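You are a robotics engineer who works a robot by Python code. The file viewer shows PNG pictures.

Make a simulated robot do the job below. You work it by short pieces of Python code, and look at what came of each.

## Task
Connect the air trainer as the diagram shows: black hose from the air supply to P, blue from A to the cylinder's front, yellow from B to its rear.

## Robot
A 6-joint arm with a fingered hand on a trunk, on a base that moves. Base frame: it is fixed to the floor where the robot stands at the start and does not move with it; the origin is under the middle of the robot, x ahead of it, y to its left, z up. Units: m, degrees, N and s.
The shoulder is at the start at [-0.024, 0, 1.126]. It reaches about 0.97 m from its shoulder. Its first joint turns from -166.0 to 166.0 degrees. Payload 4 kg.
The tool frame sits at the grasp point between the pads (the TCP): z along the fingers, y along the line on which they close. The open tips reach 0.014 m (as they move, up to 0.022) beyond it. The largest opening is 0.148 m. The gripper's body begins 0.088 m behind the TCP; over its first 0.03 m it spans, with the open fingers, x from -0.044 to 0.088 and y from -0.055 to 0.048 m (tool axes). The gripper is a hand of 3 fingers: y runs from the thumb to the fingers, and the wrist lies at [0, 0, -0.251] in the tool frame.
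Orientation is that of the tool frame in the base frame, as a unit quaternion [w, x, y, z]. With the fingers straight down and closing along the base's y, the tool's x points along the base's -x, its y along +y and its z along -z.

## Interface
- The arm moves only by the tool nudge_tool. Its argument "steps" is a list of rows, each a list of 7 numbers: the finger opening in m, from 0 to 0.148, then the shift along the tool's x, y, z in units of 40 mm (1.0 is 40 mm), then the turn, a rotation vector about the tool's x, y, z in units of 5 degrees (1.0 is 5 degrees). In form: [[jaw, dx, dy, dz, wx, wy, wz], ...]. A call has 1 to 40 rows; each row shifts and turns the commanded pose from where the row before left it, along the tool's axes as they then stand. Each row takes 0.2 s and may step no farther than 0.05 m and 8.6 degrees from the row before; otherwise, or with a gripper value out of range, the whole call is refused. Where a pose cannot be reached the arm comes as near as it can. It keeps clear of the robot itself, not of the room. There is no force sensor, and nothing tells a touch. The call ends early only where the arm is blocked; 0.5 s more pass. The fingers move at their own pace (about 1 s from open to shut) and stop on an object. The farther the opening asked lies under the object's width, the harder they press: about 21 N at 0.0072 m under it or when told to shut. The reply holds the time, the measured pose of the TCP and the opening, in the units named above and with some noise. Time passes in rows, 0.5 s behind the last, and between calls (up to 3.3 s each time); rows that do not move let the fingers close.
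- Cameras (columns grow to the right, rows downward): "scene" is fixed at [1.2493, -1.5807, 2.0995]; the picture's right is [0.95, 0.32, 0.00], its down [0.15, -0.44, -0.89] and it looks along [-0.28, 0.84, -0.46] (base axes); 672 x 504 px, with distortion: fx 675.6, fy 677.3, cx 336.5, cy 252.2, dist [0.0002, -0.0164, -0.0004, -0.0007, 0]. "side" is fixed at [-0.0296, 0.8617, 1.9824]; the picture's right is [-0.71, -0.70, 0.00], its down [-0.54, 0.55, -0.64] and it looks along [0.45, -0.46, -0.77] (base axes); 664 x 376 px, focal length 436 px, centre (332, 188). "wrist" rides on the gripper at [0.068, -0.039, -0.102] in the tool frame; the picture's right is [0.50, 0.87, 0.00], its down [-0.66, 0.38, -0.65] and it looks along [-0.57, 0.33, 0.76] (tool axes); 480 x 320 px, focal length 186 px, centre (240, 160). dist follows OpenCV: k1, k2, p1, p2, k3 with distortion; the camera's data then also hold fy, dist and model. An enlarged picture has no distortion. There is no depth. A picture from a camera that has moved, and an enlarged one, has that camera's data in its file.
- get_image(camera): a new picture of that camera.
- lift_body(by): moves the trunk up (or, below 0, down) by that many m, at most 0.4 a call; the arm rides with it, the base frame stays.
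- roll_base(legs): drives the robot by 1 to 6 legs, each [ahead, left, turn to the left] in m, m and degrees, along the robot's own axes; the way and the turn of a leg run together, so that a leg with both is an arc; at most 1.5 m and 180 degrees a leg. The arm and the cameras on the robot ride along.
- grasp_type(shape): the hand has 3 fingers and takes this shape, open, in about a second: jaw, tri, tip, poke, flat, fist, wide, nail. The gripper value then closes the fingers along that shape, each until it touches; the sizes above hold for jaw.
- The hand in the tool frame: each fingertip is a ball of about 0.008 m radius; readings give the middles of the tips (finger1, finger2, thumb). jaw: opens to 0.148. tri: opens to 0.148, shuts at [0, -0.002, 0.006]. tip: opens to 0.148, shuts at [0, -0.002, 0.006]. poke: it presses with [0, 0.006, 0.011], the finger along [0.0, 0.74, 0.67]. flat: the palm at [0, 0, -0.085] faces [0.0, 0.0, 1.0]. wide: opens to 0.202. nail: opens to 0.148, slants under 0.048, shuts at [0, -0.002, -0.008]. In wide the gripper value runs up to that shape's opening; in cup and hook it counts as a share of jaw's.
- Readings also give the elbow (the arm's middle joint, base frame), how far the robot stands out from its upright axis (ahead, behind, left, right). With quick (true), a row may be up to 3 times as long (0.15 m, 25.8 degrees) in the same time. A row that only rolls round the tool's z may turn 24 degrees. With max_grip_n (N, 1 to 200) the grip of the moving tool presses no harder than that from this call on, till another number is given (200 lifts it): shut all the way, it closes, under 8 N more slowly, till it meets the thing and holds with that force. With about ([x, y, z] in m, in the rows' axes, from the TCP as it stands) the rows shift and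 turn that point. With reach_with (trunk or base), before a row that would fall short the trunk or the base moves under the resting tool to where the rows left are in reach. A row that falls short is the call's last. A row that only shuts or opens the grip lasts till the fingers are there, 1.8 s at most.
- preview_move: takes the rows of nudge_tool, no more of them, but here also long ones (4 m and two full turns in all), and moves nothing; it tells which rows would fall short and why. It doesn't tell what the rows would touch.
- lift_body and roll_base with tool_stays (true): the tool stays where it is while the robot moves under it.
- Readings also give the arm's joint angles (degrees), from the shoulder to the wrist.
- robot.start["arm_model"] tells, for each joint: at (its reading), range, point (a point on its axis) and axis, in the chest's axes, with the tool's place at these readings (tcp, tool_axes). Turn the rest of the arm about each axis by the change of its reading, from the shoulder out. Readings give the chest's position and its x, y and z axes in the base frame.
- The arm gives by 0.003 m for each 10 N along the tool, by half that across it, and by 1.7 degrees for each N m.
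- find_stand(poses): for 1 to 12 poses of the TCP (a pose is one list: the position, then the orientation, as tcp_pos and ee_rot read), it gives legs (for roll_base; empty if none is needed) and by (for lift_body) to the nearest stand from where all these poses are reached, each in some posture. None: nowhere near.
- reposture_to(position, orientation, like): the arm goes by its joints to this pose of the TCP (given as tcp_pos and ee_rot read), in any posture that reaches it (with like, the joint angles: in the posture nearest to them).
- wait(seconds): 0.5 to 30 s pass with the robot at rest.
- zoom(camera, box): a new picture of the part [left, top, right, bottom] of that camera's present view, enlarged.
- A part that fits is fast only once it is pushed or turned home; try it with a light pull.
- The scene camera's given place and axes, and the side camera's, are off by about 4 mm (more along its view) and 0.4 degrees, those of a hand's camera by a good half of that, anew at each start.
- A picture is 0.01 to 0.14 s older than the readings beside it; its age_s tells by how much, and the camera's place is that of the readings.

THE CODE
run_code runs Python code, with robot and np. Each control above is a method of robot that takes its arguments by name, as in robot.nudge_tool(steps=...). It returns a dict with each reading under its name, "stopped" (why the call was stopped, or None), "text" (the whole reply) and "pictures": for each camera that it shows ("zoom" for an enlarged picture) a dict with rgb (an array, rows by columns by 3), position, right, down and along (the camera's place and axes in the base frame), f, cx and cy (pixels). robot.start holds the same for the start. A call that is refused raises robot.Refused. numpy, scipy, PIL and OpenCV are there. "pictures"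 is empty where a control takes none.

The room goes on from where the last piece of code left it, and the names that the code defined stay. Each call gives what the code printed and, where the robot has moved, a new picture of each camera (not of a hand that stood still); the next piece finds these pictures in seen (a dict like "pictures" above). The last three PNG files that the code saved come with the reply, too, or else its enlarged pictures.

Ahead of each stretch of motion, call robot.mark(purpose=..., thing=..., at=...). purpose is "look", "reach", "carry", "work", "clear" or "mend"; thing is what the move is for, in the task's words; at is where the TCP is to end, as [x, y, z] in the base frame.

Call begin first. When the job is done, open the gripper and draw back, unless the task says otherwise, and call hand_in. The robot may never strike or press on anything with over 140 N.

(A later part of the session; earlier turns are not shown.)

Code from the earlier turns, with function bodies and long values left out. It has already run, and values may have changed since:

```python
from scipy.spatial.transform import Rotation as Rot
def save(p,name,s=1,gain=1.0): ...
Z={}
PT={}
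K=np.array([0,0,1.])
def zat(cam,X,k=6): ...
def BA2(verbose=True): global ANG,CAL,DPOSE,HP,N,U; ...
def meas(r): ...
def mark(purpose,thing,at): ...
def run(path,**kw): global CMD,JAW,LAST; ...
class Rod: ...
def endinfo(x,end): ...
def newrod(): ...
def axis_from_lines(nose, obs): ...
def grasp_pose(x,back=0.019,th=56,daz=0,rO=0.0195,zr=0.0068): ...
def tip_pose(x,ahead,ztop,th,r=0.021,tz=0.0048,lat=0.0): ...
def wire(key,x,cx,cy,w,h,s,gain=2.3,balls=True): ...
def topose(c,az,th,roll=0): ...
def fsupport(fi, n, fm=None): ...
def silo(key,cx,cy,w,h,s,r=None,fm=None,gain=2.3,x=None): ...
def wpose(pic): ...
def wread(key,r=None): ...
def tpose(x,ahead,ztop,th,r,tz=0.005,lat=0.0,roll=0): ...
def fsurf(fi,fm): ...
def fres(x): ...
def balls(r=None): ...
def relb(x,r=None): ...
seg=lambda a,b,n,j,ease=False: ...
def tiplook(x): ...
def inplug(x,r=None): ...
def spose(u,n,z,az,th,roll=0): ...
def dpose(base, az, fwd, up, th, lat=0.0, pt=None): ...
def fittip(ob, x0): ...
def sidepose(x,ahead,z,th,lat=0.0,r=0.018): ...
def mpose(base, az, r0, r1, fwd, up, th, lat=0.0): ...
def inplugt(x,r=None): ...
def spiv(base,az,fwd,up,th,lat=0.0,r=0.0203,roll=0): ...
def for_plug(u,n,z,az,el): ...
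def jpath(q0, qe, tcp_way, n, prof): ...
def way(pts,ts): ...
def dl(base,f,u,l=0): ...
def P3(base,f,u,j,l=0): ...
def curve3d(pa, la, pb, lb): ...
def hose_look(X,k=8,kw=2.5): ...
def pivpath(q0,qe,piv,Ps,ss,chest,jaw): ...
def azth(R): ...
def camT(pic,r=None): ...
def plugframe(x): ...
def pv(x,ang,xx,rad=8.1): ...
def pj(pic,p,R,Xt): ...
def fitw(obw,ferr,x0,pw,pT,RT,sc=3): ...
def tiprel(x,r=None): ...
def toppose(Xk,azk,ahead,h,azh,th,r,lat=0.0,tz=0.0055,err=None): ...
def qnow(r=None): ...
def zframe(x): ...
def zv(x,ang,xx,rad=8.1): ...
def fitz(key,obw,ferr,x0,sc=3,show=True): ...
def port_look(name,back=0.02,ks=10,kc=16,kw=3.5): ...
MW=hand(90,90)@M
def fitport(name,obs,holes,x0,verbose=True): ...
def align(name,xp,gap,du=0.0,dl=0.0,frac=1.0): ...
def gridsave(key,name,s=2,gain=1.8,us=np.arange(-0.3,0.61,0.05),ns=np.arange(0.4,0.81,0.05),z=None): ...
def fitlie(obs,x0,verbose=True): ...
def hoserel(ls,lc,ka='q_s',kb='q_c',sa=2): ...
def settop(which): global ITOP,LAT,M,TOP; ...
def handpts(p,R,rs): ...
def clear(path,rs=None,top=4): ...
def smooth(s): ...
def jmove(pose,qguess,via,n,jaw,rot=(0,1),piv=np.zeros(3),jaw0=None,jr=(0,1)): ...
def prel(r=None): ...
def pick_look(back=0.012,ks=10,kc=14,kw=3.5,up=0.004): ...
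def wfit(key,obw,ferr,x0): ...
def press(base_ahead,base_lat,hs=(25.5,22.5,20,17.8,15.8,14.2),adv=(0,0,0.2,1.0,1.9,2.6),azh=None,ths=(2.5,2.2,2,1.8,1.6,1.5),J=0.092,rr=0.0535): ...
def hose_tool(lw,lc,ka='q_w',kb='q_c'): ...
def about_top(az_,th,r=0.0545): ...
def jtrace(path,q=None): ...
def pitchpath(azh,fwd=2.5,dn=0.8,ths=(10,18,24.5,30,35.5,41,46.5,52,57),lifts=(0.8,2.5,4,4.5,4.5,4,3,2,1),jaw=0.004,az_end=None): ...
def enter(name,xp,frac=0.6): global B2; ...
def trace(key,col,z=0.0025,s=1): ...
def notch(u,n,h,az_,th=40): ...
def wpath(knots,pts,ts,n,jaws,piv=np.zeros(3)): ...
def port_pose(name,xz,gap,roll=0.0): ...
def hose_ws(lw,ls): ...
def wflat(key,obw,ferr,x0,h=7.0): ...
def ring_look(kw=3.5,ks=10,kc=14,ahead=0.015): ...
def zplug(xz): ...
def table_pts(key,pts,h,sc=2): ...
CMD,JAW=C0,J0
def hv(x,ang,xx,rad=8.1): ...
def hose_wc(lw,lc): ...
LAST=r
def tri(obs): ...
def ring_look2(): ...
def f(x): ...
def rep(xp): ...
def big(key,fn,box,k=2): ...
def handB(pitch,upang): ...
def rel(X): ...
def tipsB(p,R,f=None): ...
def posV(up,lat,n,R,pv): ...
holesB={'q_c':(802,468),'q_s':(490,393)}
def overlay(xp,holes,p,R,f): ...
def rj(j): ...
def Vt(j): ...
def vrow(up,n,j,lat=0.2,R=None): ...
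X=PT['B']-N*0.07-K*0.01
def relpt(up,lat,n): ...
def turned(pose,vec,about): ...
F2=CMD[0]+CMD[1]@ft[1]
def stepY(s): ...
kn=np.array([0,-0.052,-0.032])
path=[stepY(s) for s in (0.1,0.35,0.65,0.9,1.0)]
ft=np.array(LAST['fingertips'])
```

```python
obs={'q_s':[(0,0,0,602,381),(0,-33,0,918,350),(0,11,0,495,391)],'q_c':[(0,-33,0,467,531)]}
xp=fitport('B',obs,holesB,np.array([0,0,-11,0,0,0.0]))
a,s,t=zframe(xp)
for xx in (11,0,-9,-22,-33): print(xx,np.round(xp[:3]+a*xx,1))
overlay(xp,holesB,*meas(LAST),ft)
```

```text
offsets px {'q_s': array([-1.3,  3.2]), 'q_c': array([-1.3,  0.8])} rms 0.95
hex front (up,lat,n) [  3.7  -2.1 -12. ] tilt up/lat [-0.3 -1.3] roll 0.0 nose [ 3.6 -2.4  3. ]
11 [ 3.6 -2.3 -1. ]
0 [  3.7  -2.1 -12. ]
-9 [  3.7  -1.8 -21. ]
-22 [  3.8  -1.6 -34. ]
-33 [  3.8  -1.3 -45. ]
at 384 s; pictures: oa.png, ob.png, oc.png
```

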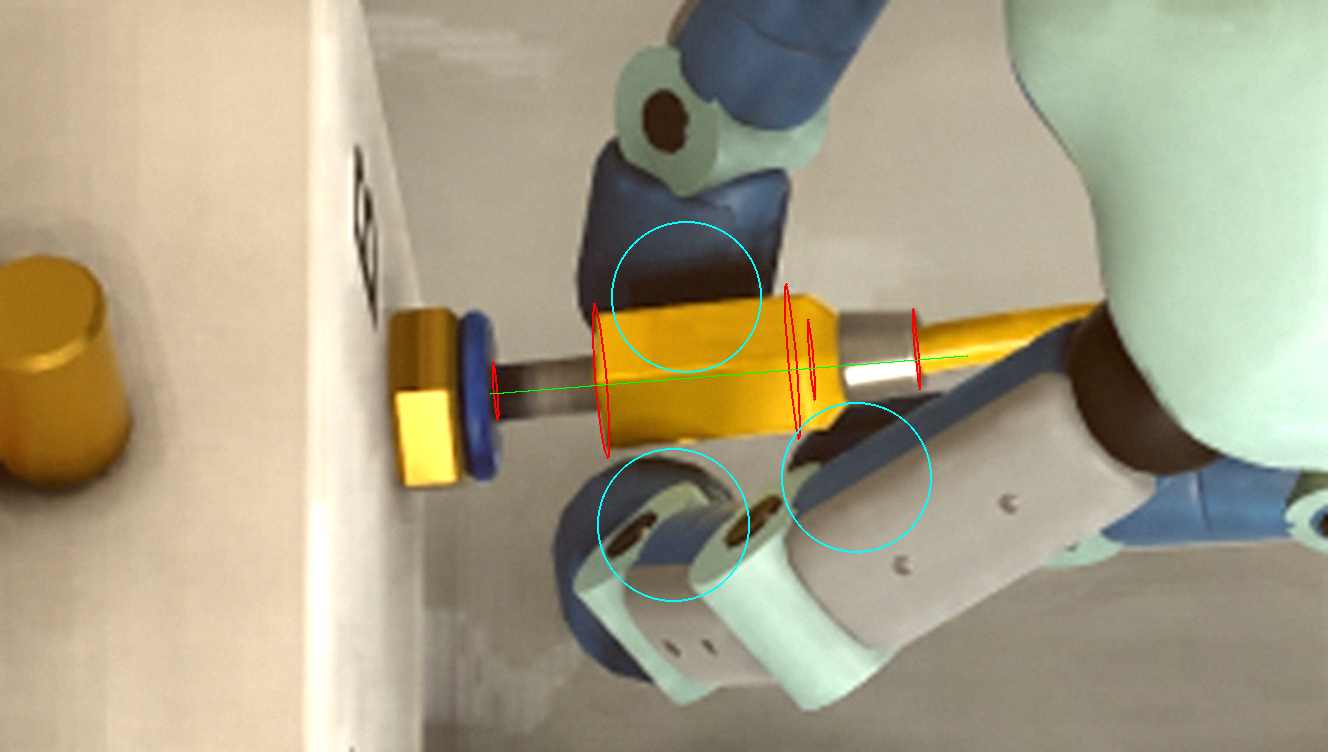

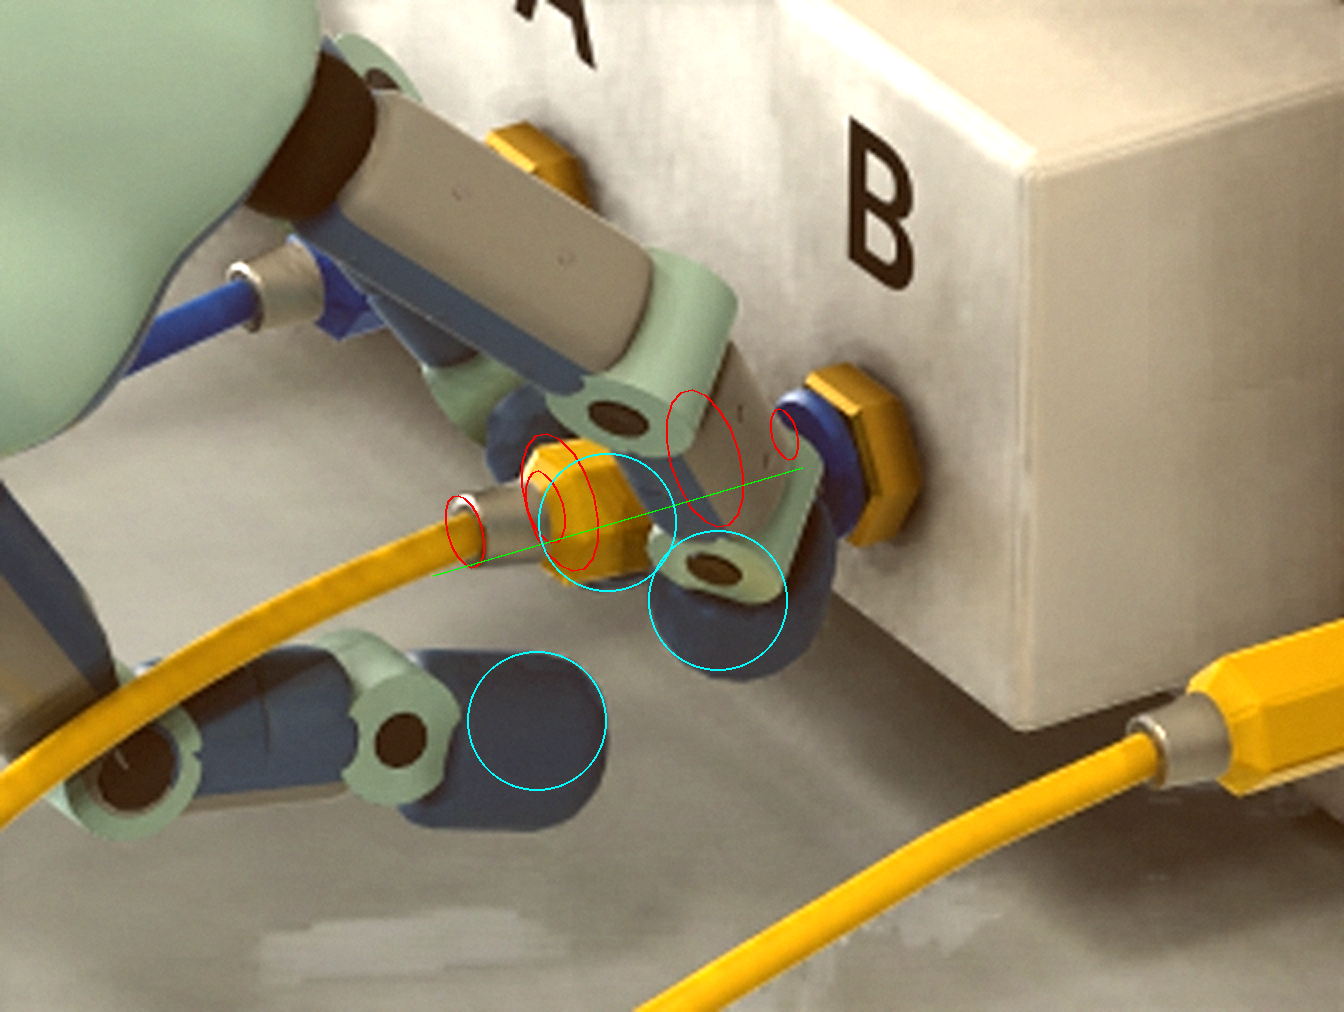

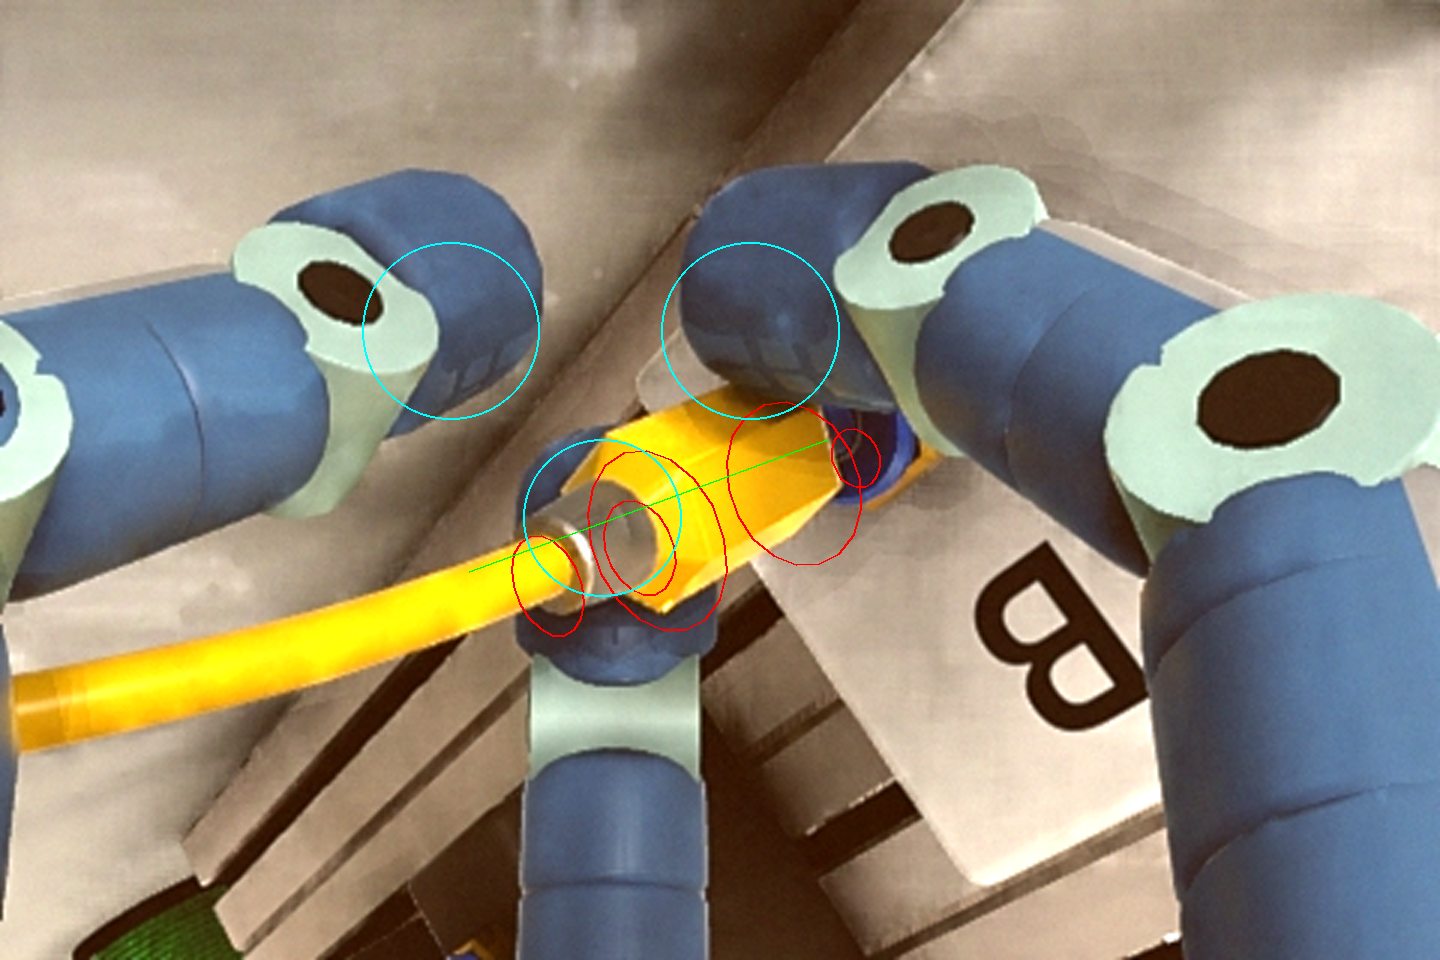

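```python
P0_,R2=CMD
path=[(P0_+K*0.0018+N*0.0003,R2,0.016),(P0_+K*0.0033+N*0.0005,R2,0.016),(P0_+K*0.0056+N*0.0006,R2,0.0215)]
mark('mend','yellow hose plug at port B',path[-1][0])
run(path)
port_look('B',0.018,14,24,2.5)
ft=np.array(LAST['fingertips']); print(np.round(ft*1e3,1),tipsB(*CMD),tipsB(*meas(LAST)))
```

```text
t 385.2 stopped None tcp [155.61   733.4233 918.8   ] err mm [-0.3086  1.3542  1.4468] err deg [-0.1  -0.2   0.05]
 grip 0.021 tips(top,lat,z) [[17.8, -0.5, 6.0], [-10.4, 17.1, 6.0], [-9.2, -15.7, 6.2]] q [-14.2, 32.9, 0.0, 113.1, 53.3, -25.0, -43.0]
[[ 15.7   8.5   6. ]
 [-17.6   9.6   6. ]
 [ -0.1 -18.2   6.2]] [[-2.5, -15.3, -17.1], [2.5, 17.5, -19.6], [-19.2, 0.8, -37.7]] [[-1.1, -15.6, -15.8], [4.0, 17.2, -18.2], [-17.7, 0.6, -36.4]]
at 386 s; pictures: scene, wrist, side, a.png, b.png, c.png
```

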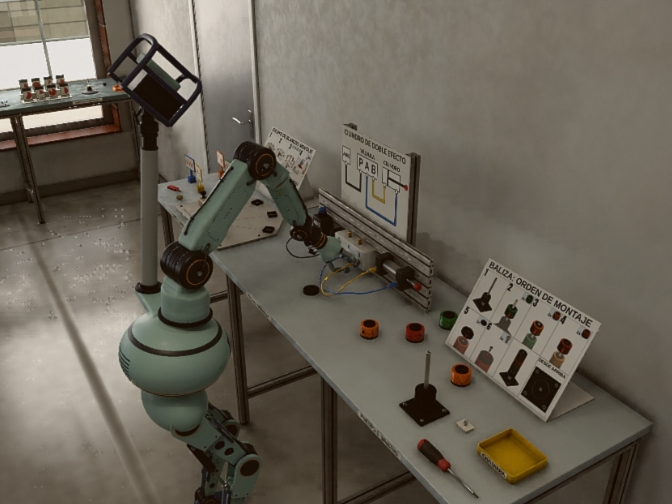

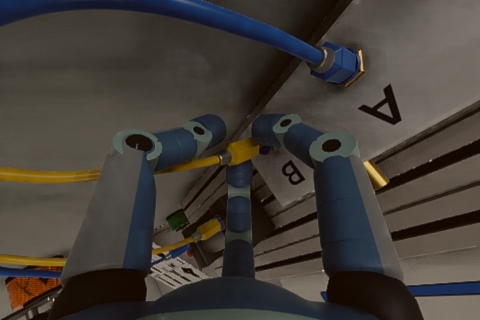

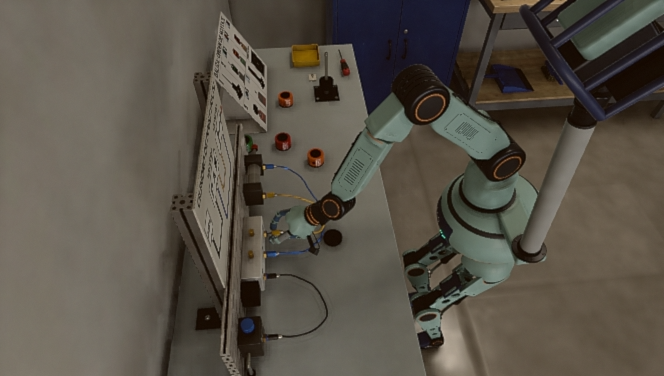

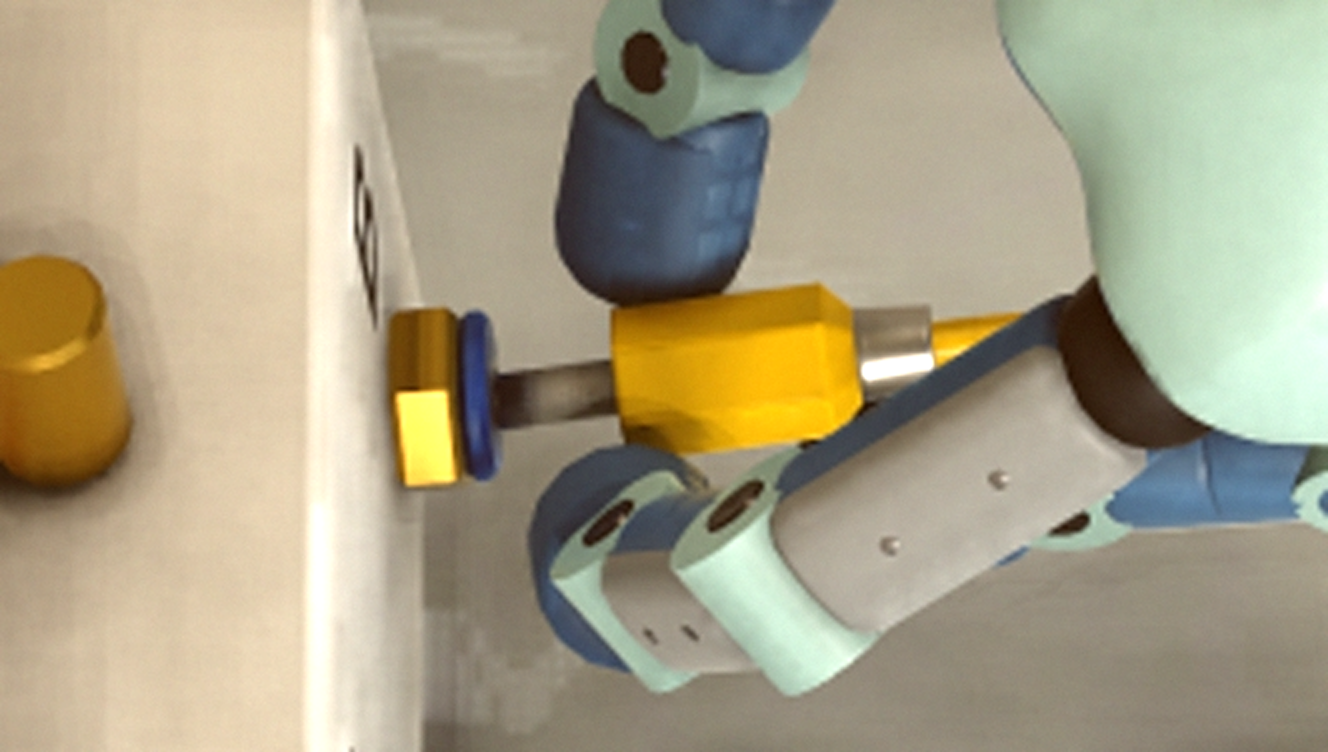

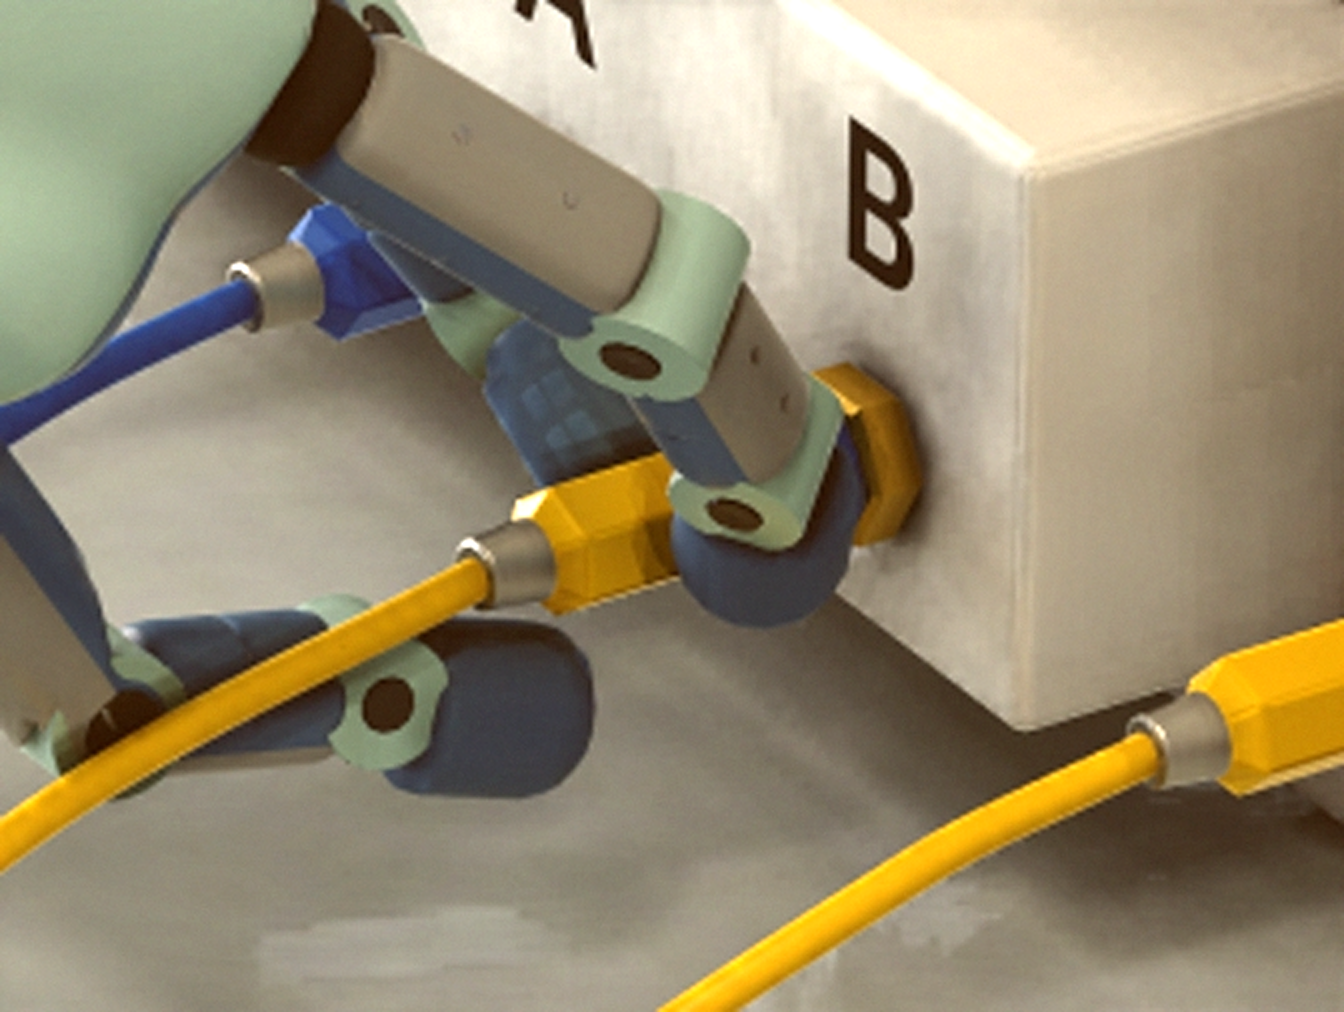

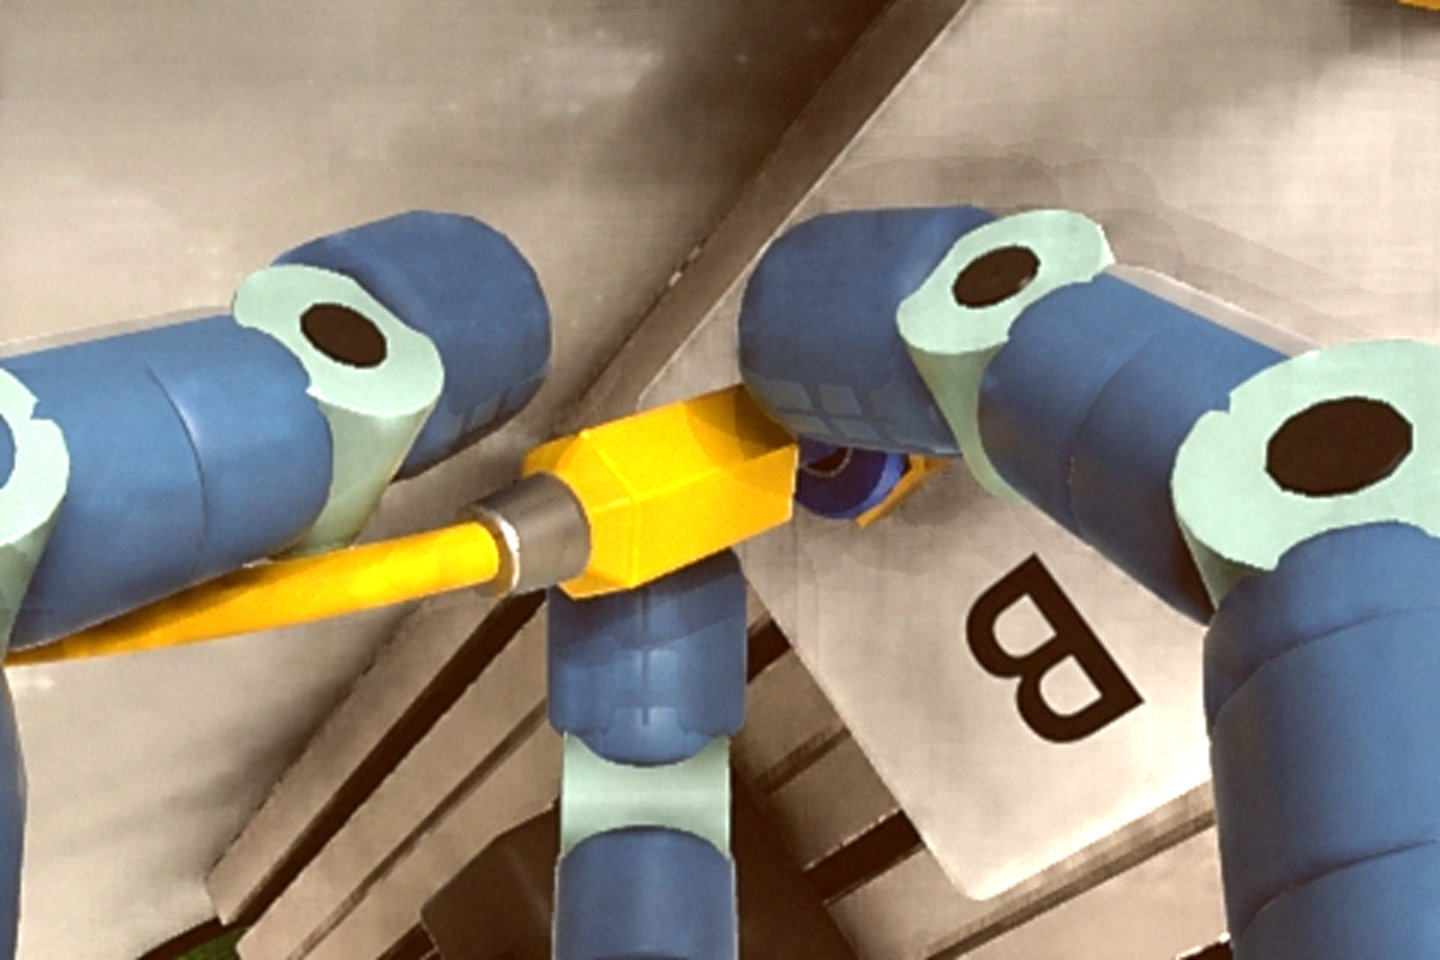

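```python
obs={'q_s':[(0,0,0,618,387),(0,-33,0,932,342),(0,13,0,497,402)],'q_c':[(0,-33,0,476,573),(0,-22,0,548,551)]}
xp=fitport('B',obs,holesB,np.array([0,0,-13,0,0,0.0]))
a,s,t=zframe(xp)
for xx in (15,0,-5,-22,-33): print(xx,np.round(xp[:3]+a*xx,1))
overlay(xp,holesB,*meas(LAST),ft)
```

```text
offsets px {'q_s': array([-1.3,  3.2]), 'q_c': array([-1.3,  0.8])} rms 1.89
hex front (up,lat,n) [ -1.1   0.4 -13.3] tilt up/lat [-2.3 -2.9] roll 0.0 nose [-1.7 -0.4  1.6]
15 [-1.7 -0.4  1.6]
0 [ -1.1   0.4 -13.3]
-5 [ -0.9   0.6 -18.3]
-22 [ -0.2   1.5 -35.3]
-33 [  0.3   2.1 -46.2]
at 386 s; pictures: oa.png, ob.png, oc.png
```

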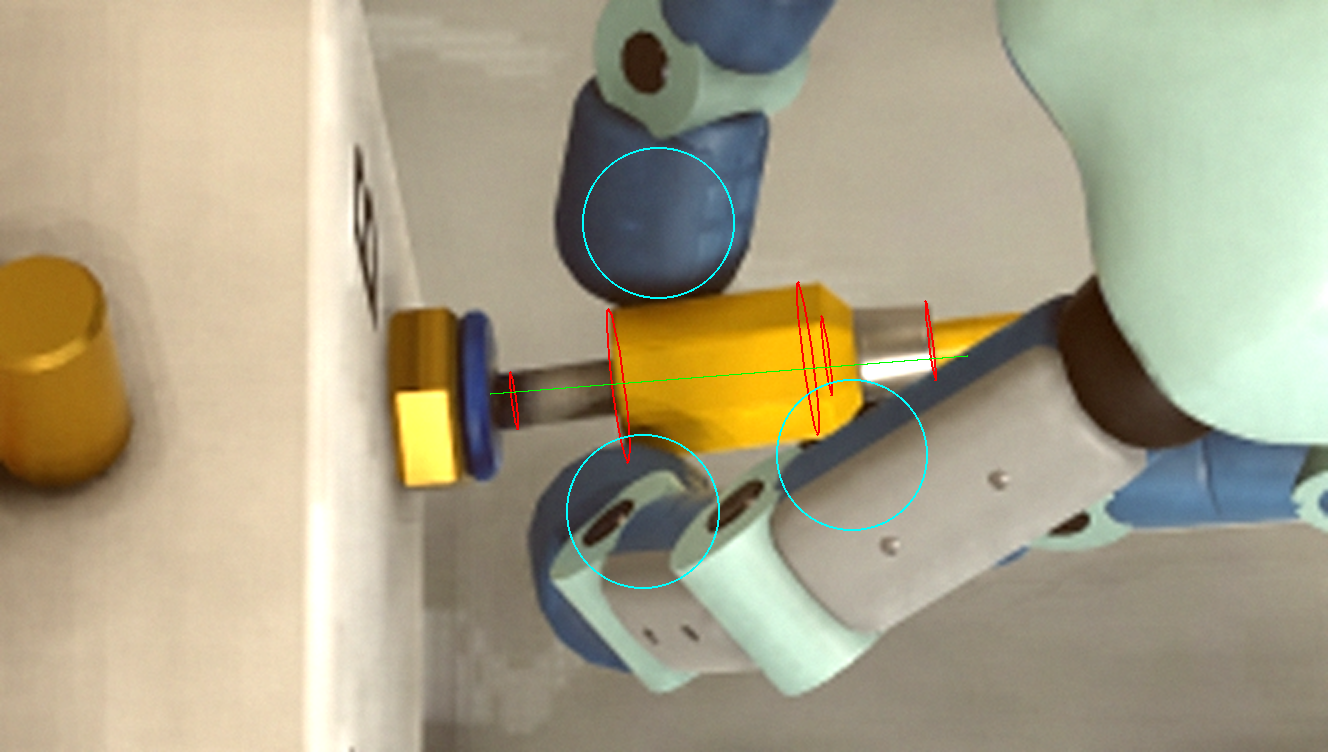

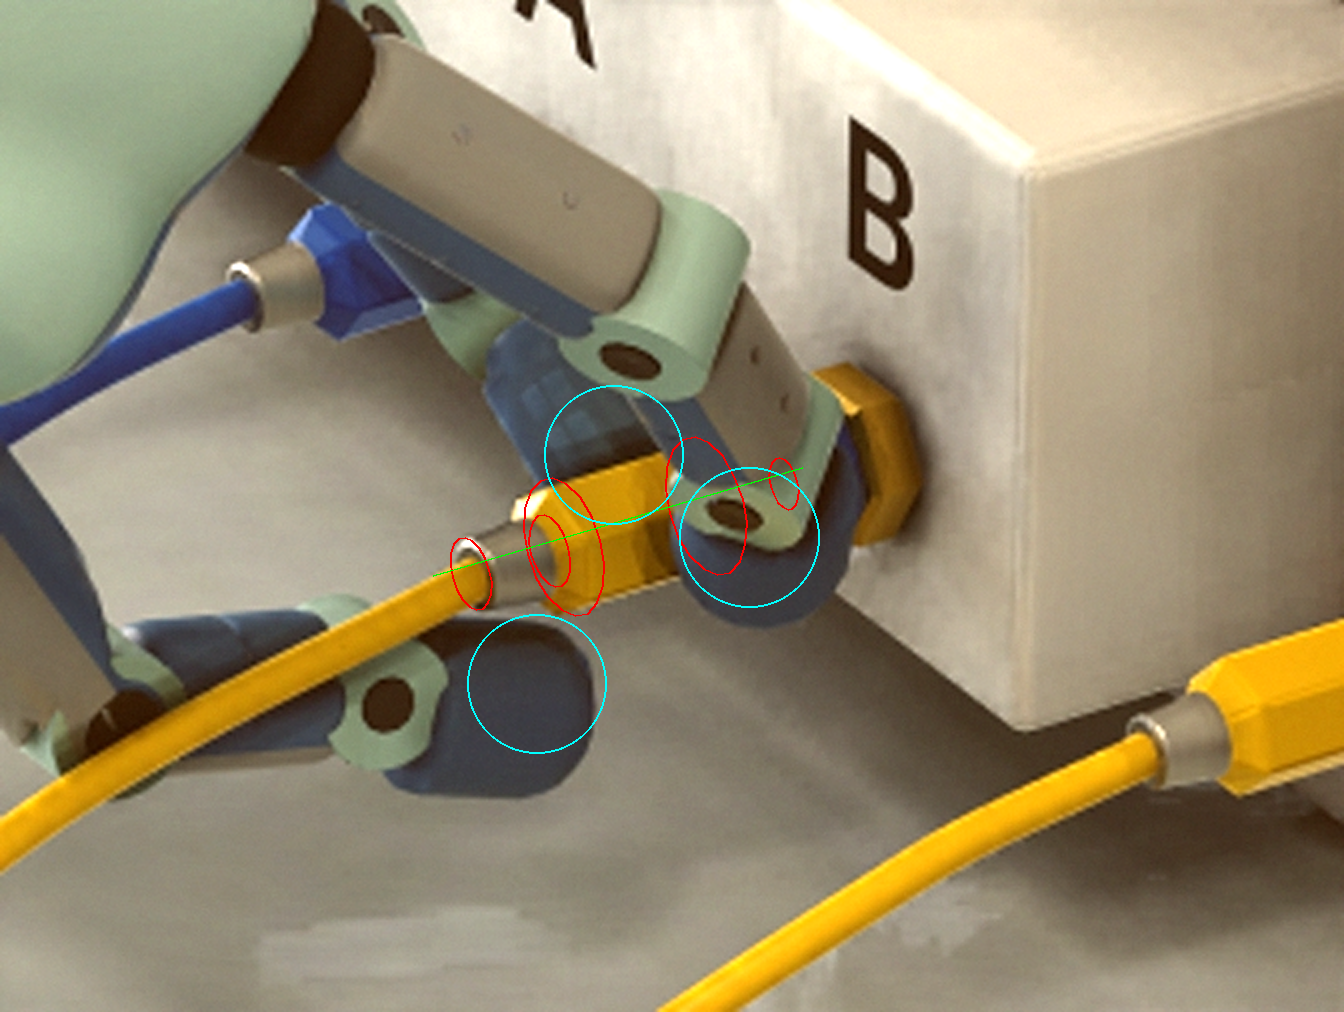

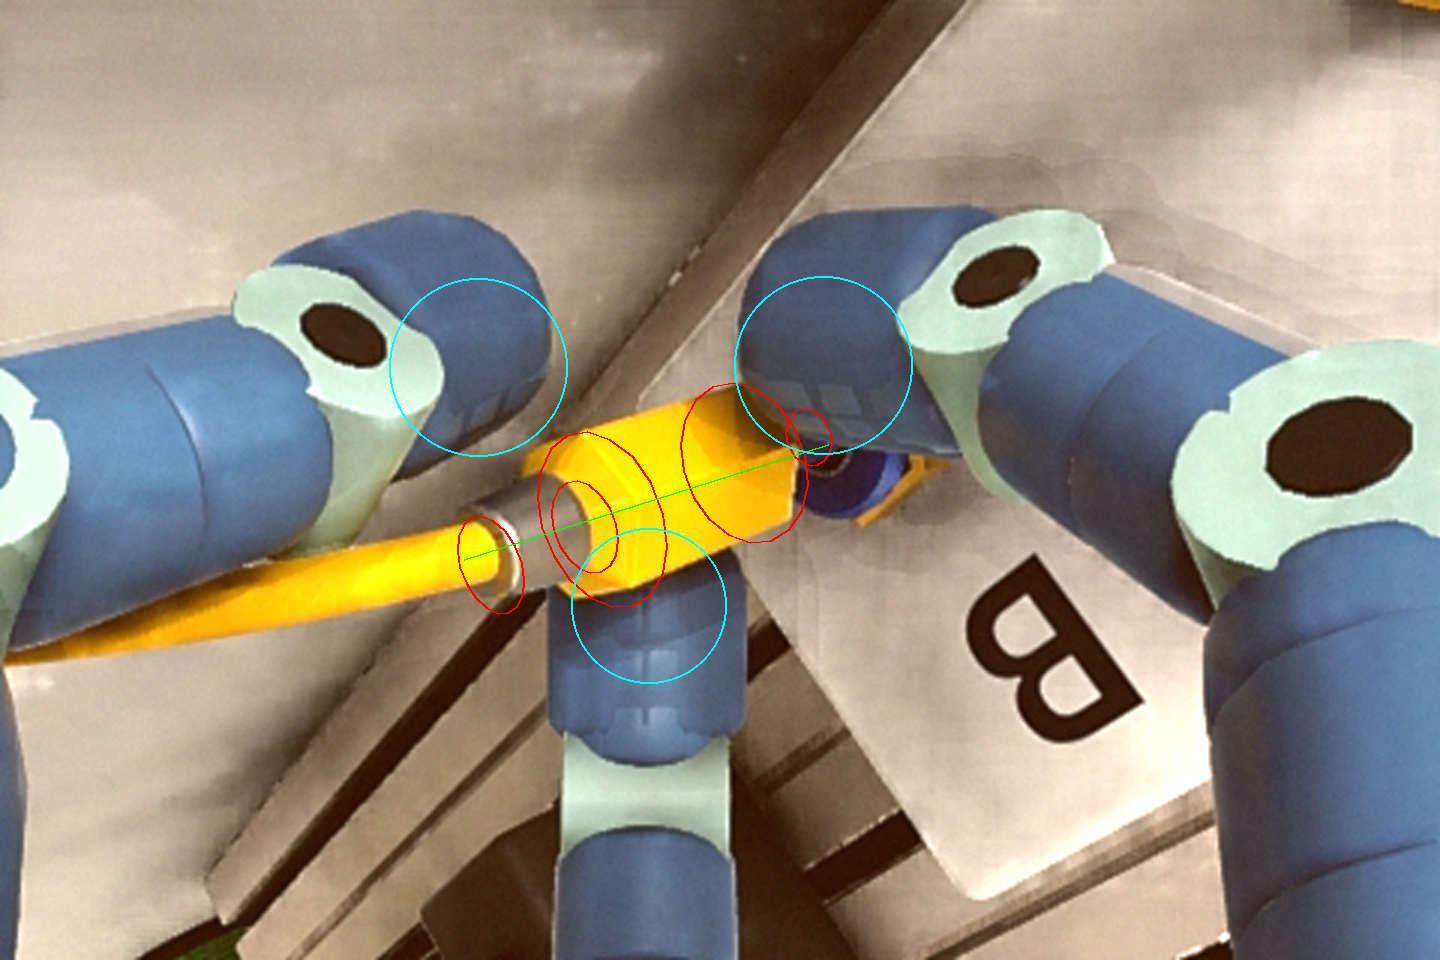

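```python
P3=(CMD[0].copy(),CMD[1].copy()); TH=P3[0]+P3[1]@ft[2]
def stepP(deg,j=0.0215):
    P_=turned(P3,deg*U,TH)
    return (P_[0]+N*(8*np.radians(deg)+2.0*(1-np.exp(-deg/6)))*1e-3+K*1.6e-3*(1-np.exp(-deg/3)),P_[1],j)
full=[stepP(d) for d in (1.5,5,9,12,13,17,22,26)]
for p_ in (full[4],full[-1]): print(tipsB(*p_[:2]))
clear(full); jtrace(full)
path=full[:5]
mark('mend','yellow hose plug at port B',path[-1][0])
run(path)
port_look('B',0.018,14,24,2.5)
ft=np.array(LAST['fingertips']); print(np.round(ft*1e3,1),tipsB(*CMD),tipsB(*meas(LAST)))
```

```text
[[3.3, -15.3, -17.8], [7.6, 17.5, -21.3], [-17.6, 0.8, -34.1]]
[[6.4, -15.3, -20.9], [9.9, 17.5, -25.3], [-17.6, 0.8, -32.1]]
clear mm: [('cB', 8, 1, 'fing'), ('bluA', 16, 0, 'fing'), ('valve', 18, 1, 'fing'), ('table', 18, 7, 'fing')]
end q [-15.6  42.2   0.  122.1  26.8 -63.8 -10.4] max step [0.3 2.4 0.  1.8 6.6 7.9 7.3]
t 386.9 stopped None tcp [155.0591 731.2724 921.4   ] err mm [-0.8595 -0.3254  0.9251] err deg [0.05 0.08 0.13]
 grip 0.0211 tips(top,lat,z) [[17.8, -0.5, 6.0], [-10.2, 17.5, 6.0], [-9.2, -15.7, 6.2]] q [-15.1, 35.8, 0.0, 119.3, 33.3, -43.3, -20.1]
[[ 15.7   8.5   6. ]
 [-17.6  10.1   6. ]
 [ -0.1 -18.2   6.2]] [[3.3, -15.3, -17.8], [8.1, 17.5, -21.1], [-17.6, 0.8, -34.1]] [[4.2, -16.2, -18.2], [9.0, 16.6, -21.3], [-16.7, -0.0, -34.4]]
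at 387 s; pictures: scene, wrist, side, a.png, b.png, c.png
```

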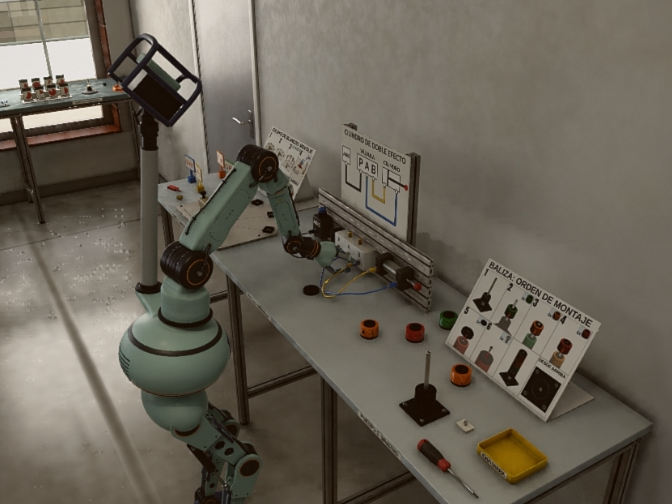

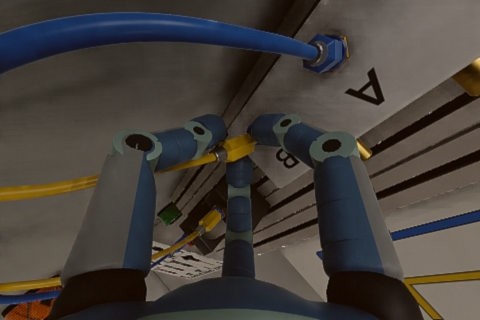

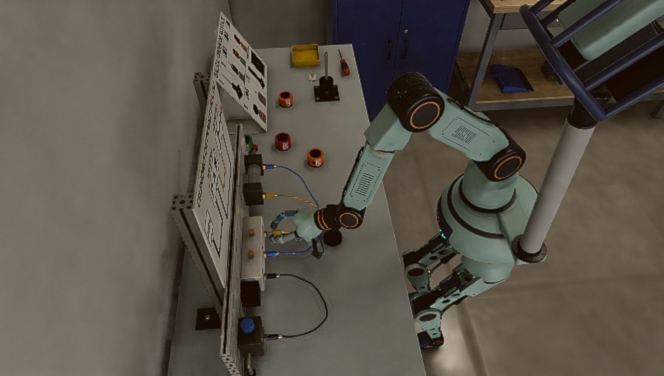

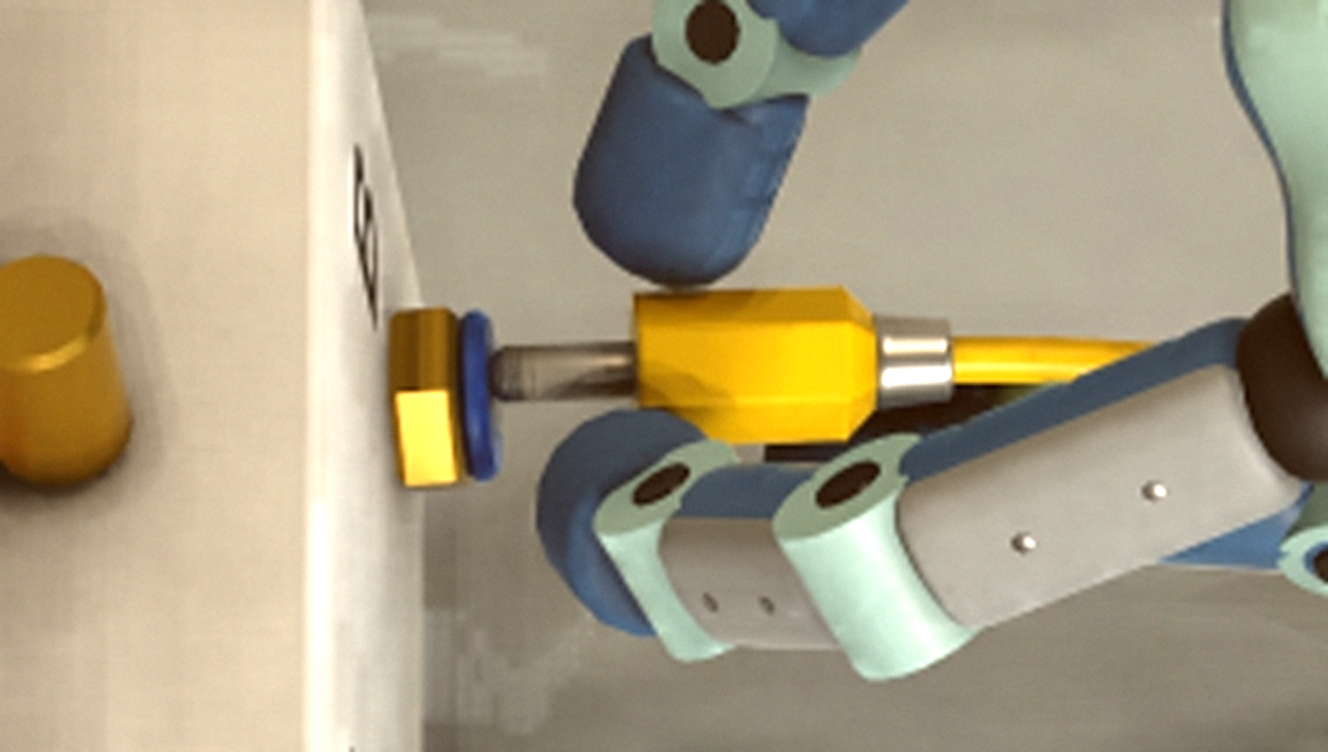

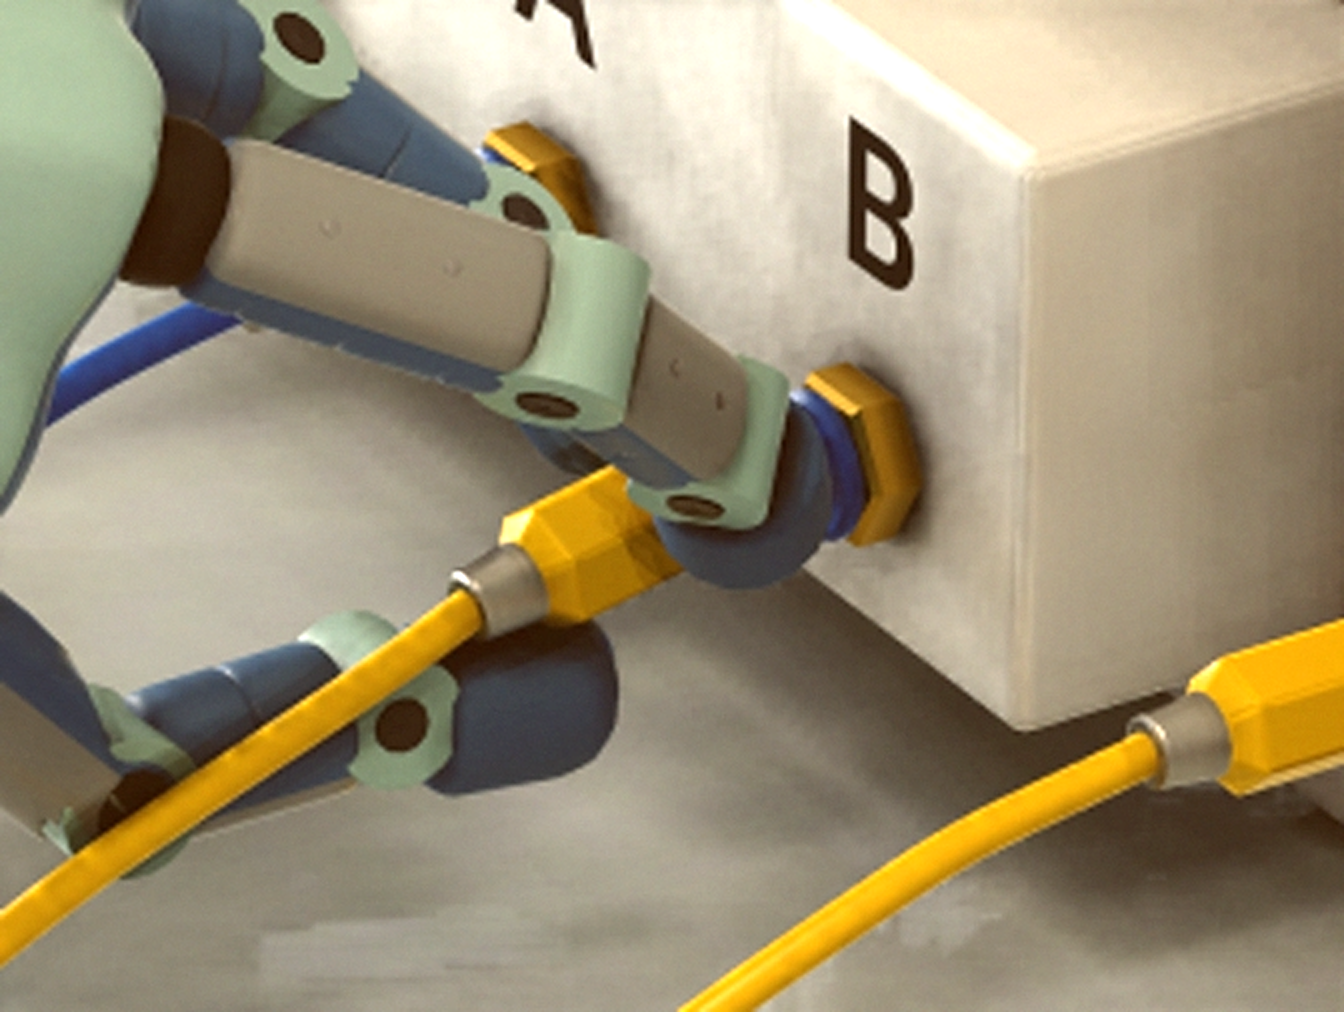

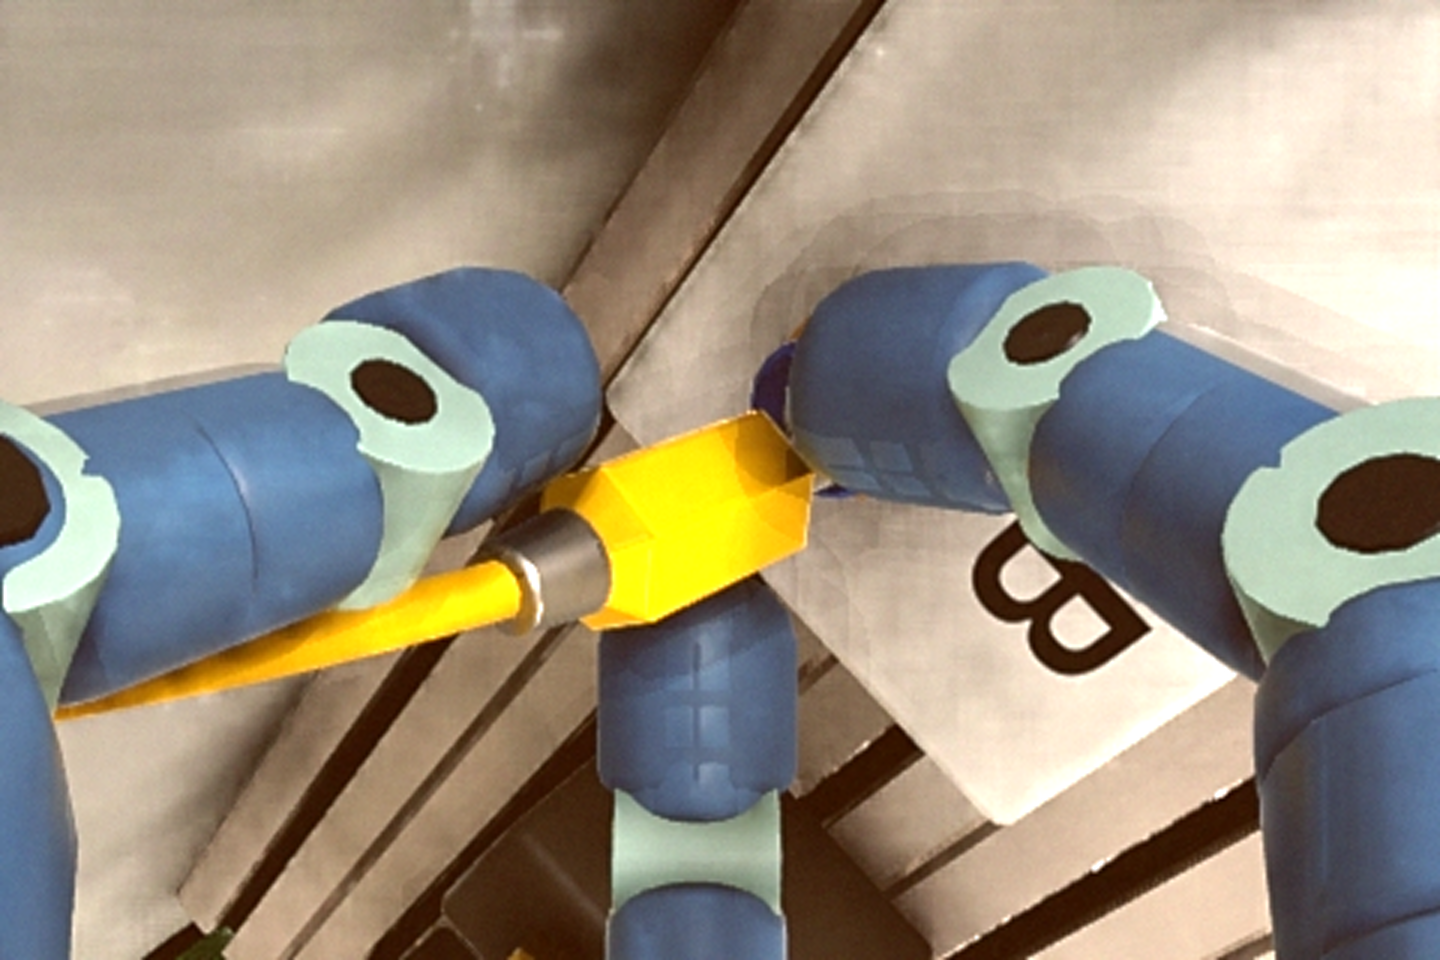

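```python
obs={'q_s':[(0,0,0,637,367),(0,-33,0,951,360),(0,15,0,495,373)],'q_c':[(0,-33,0,468,603),(0,-22.5,0,535,575)]}
xp=fitport('B',obs,holesB,np.array([0,0,-13,0,0,0.0]))
a,s,t=zframe(xp)
for xx in (15,0,-5,-22,-33): print(xx,np.round(xp[:3]+a*xx,1))
overlay(xp,holesB,*meas(LAST),ft)
```

```text
offsets px {'q_s': array([-1.3,  3.2]), 'q_c': array([-1.3,  0.8])} rms 3.36
hex front (up,lat,n) [  0.3   1.6 -15.2] tilt up/lat [ 6.3 -1.4] roll 0.0 nose [ 1.9  1.2 -0.3]
15 [ 1.9  1.2 -0.3]
0 [  0.3   1.6 -15.2]
-5 [ -0.3   1.7 -20.2]
-22 [ -2.2   2.1 -37.1]
-33 [ -3.4   2.4 -48. ]
at 387 s; pictures: oa.png, ob.png, oc.png
```

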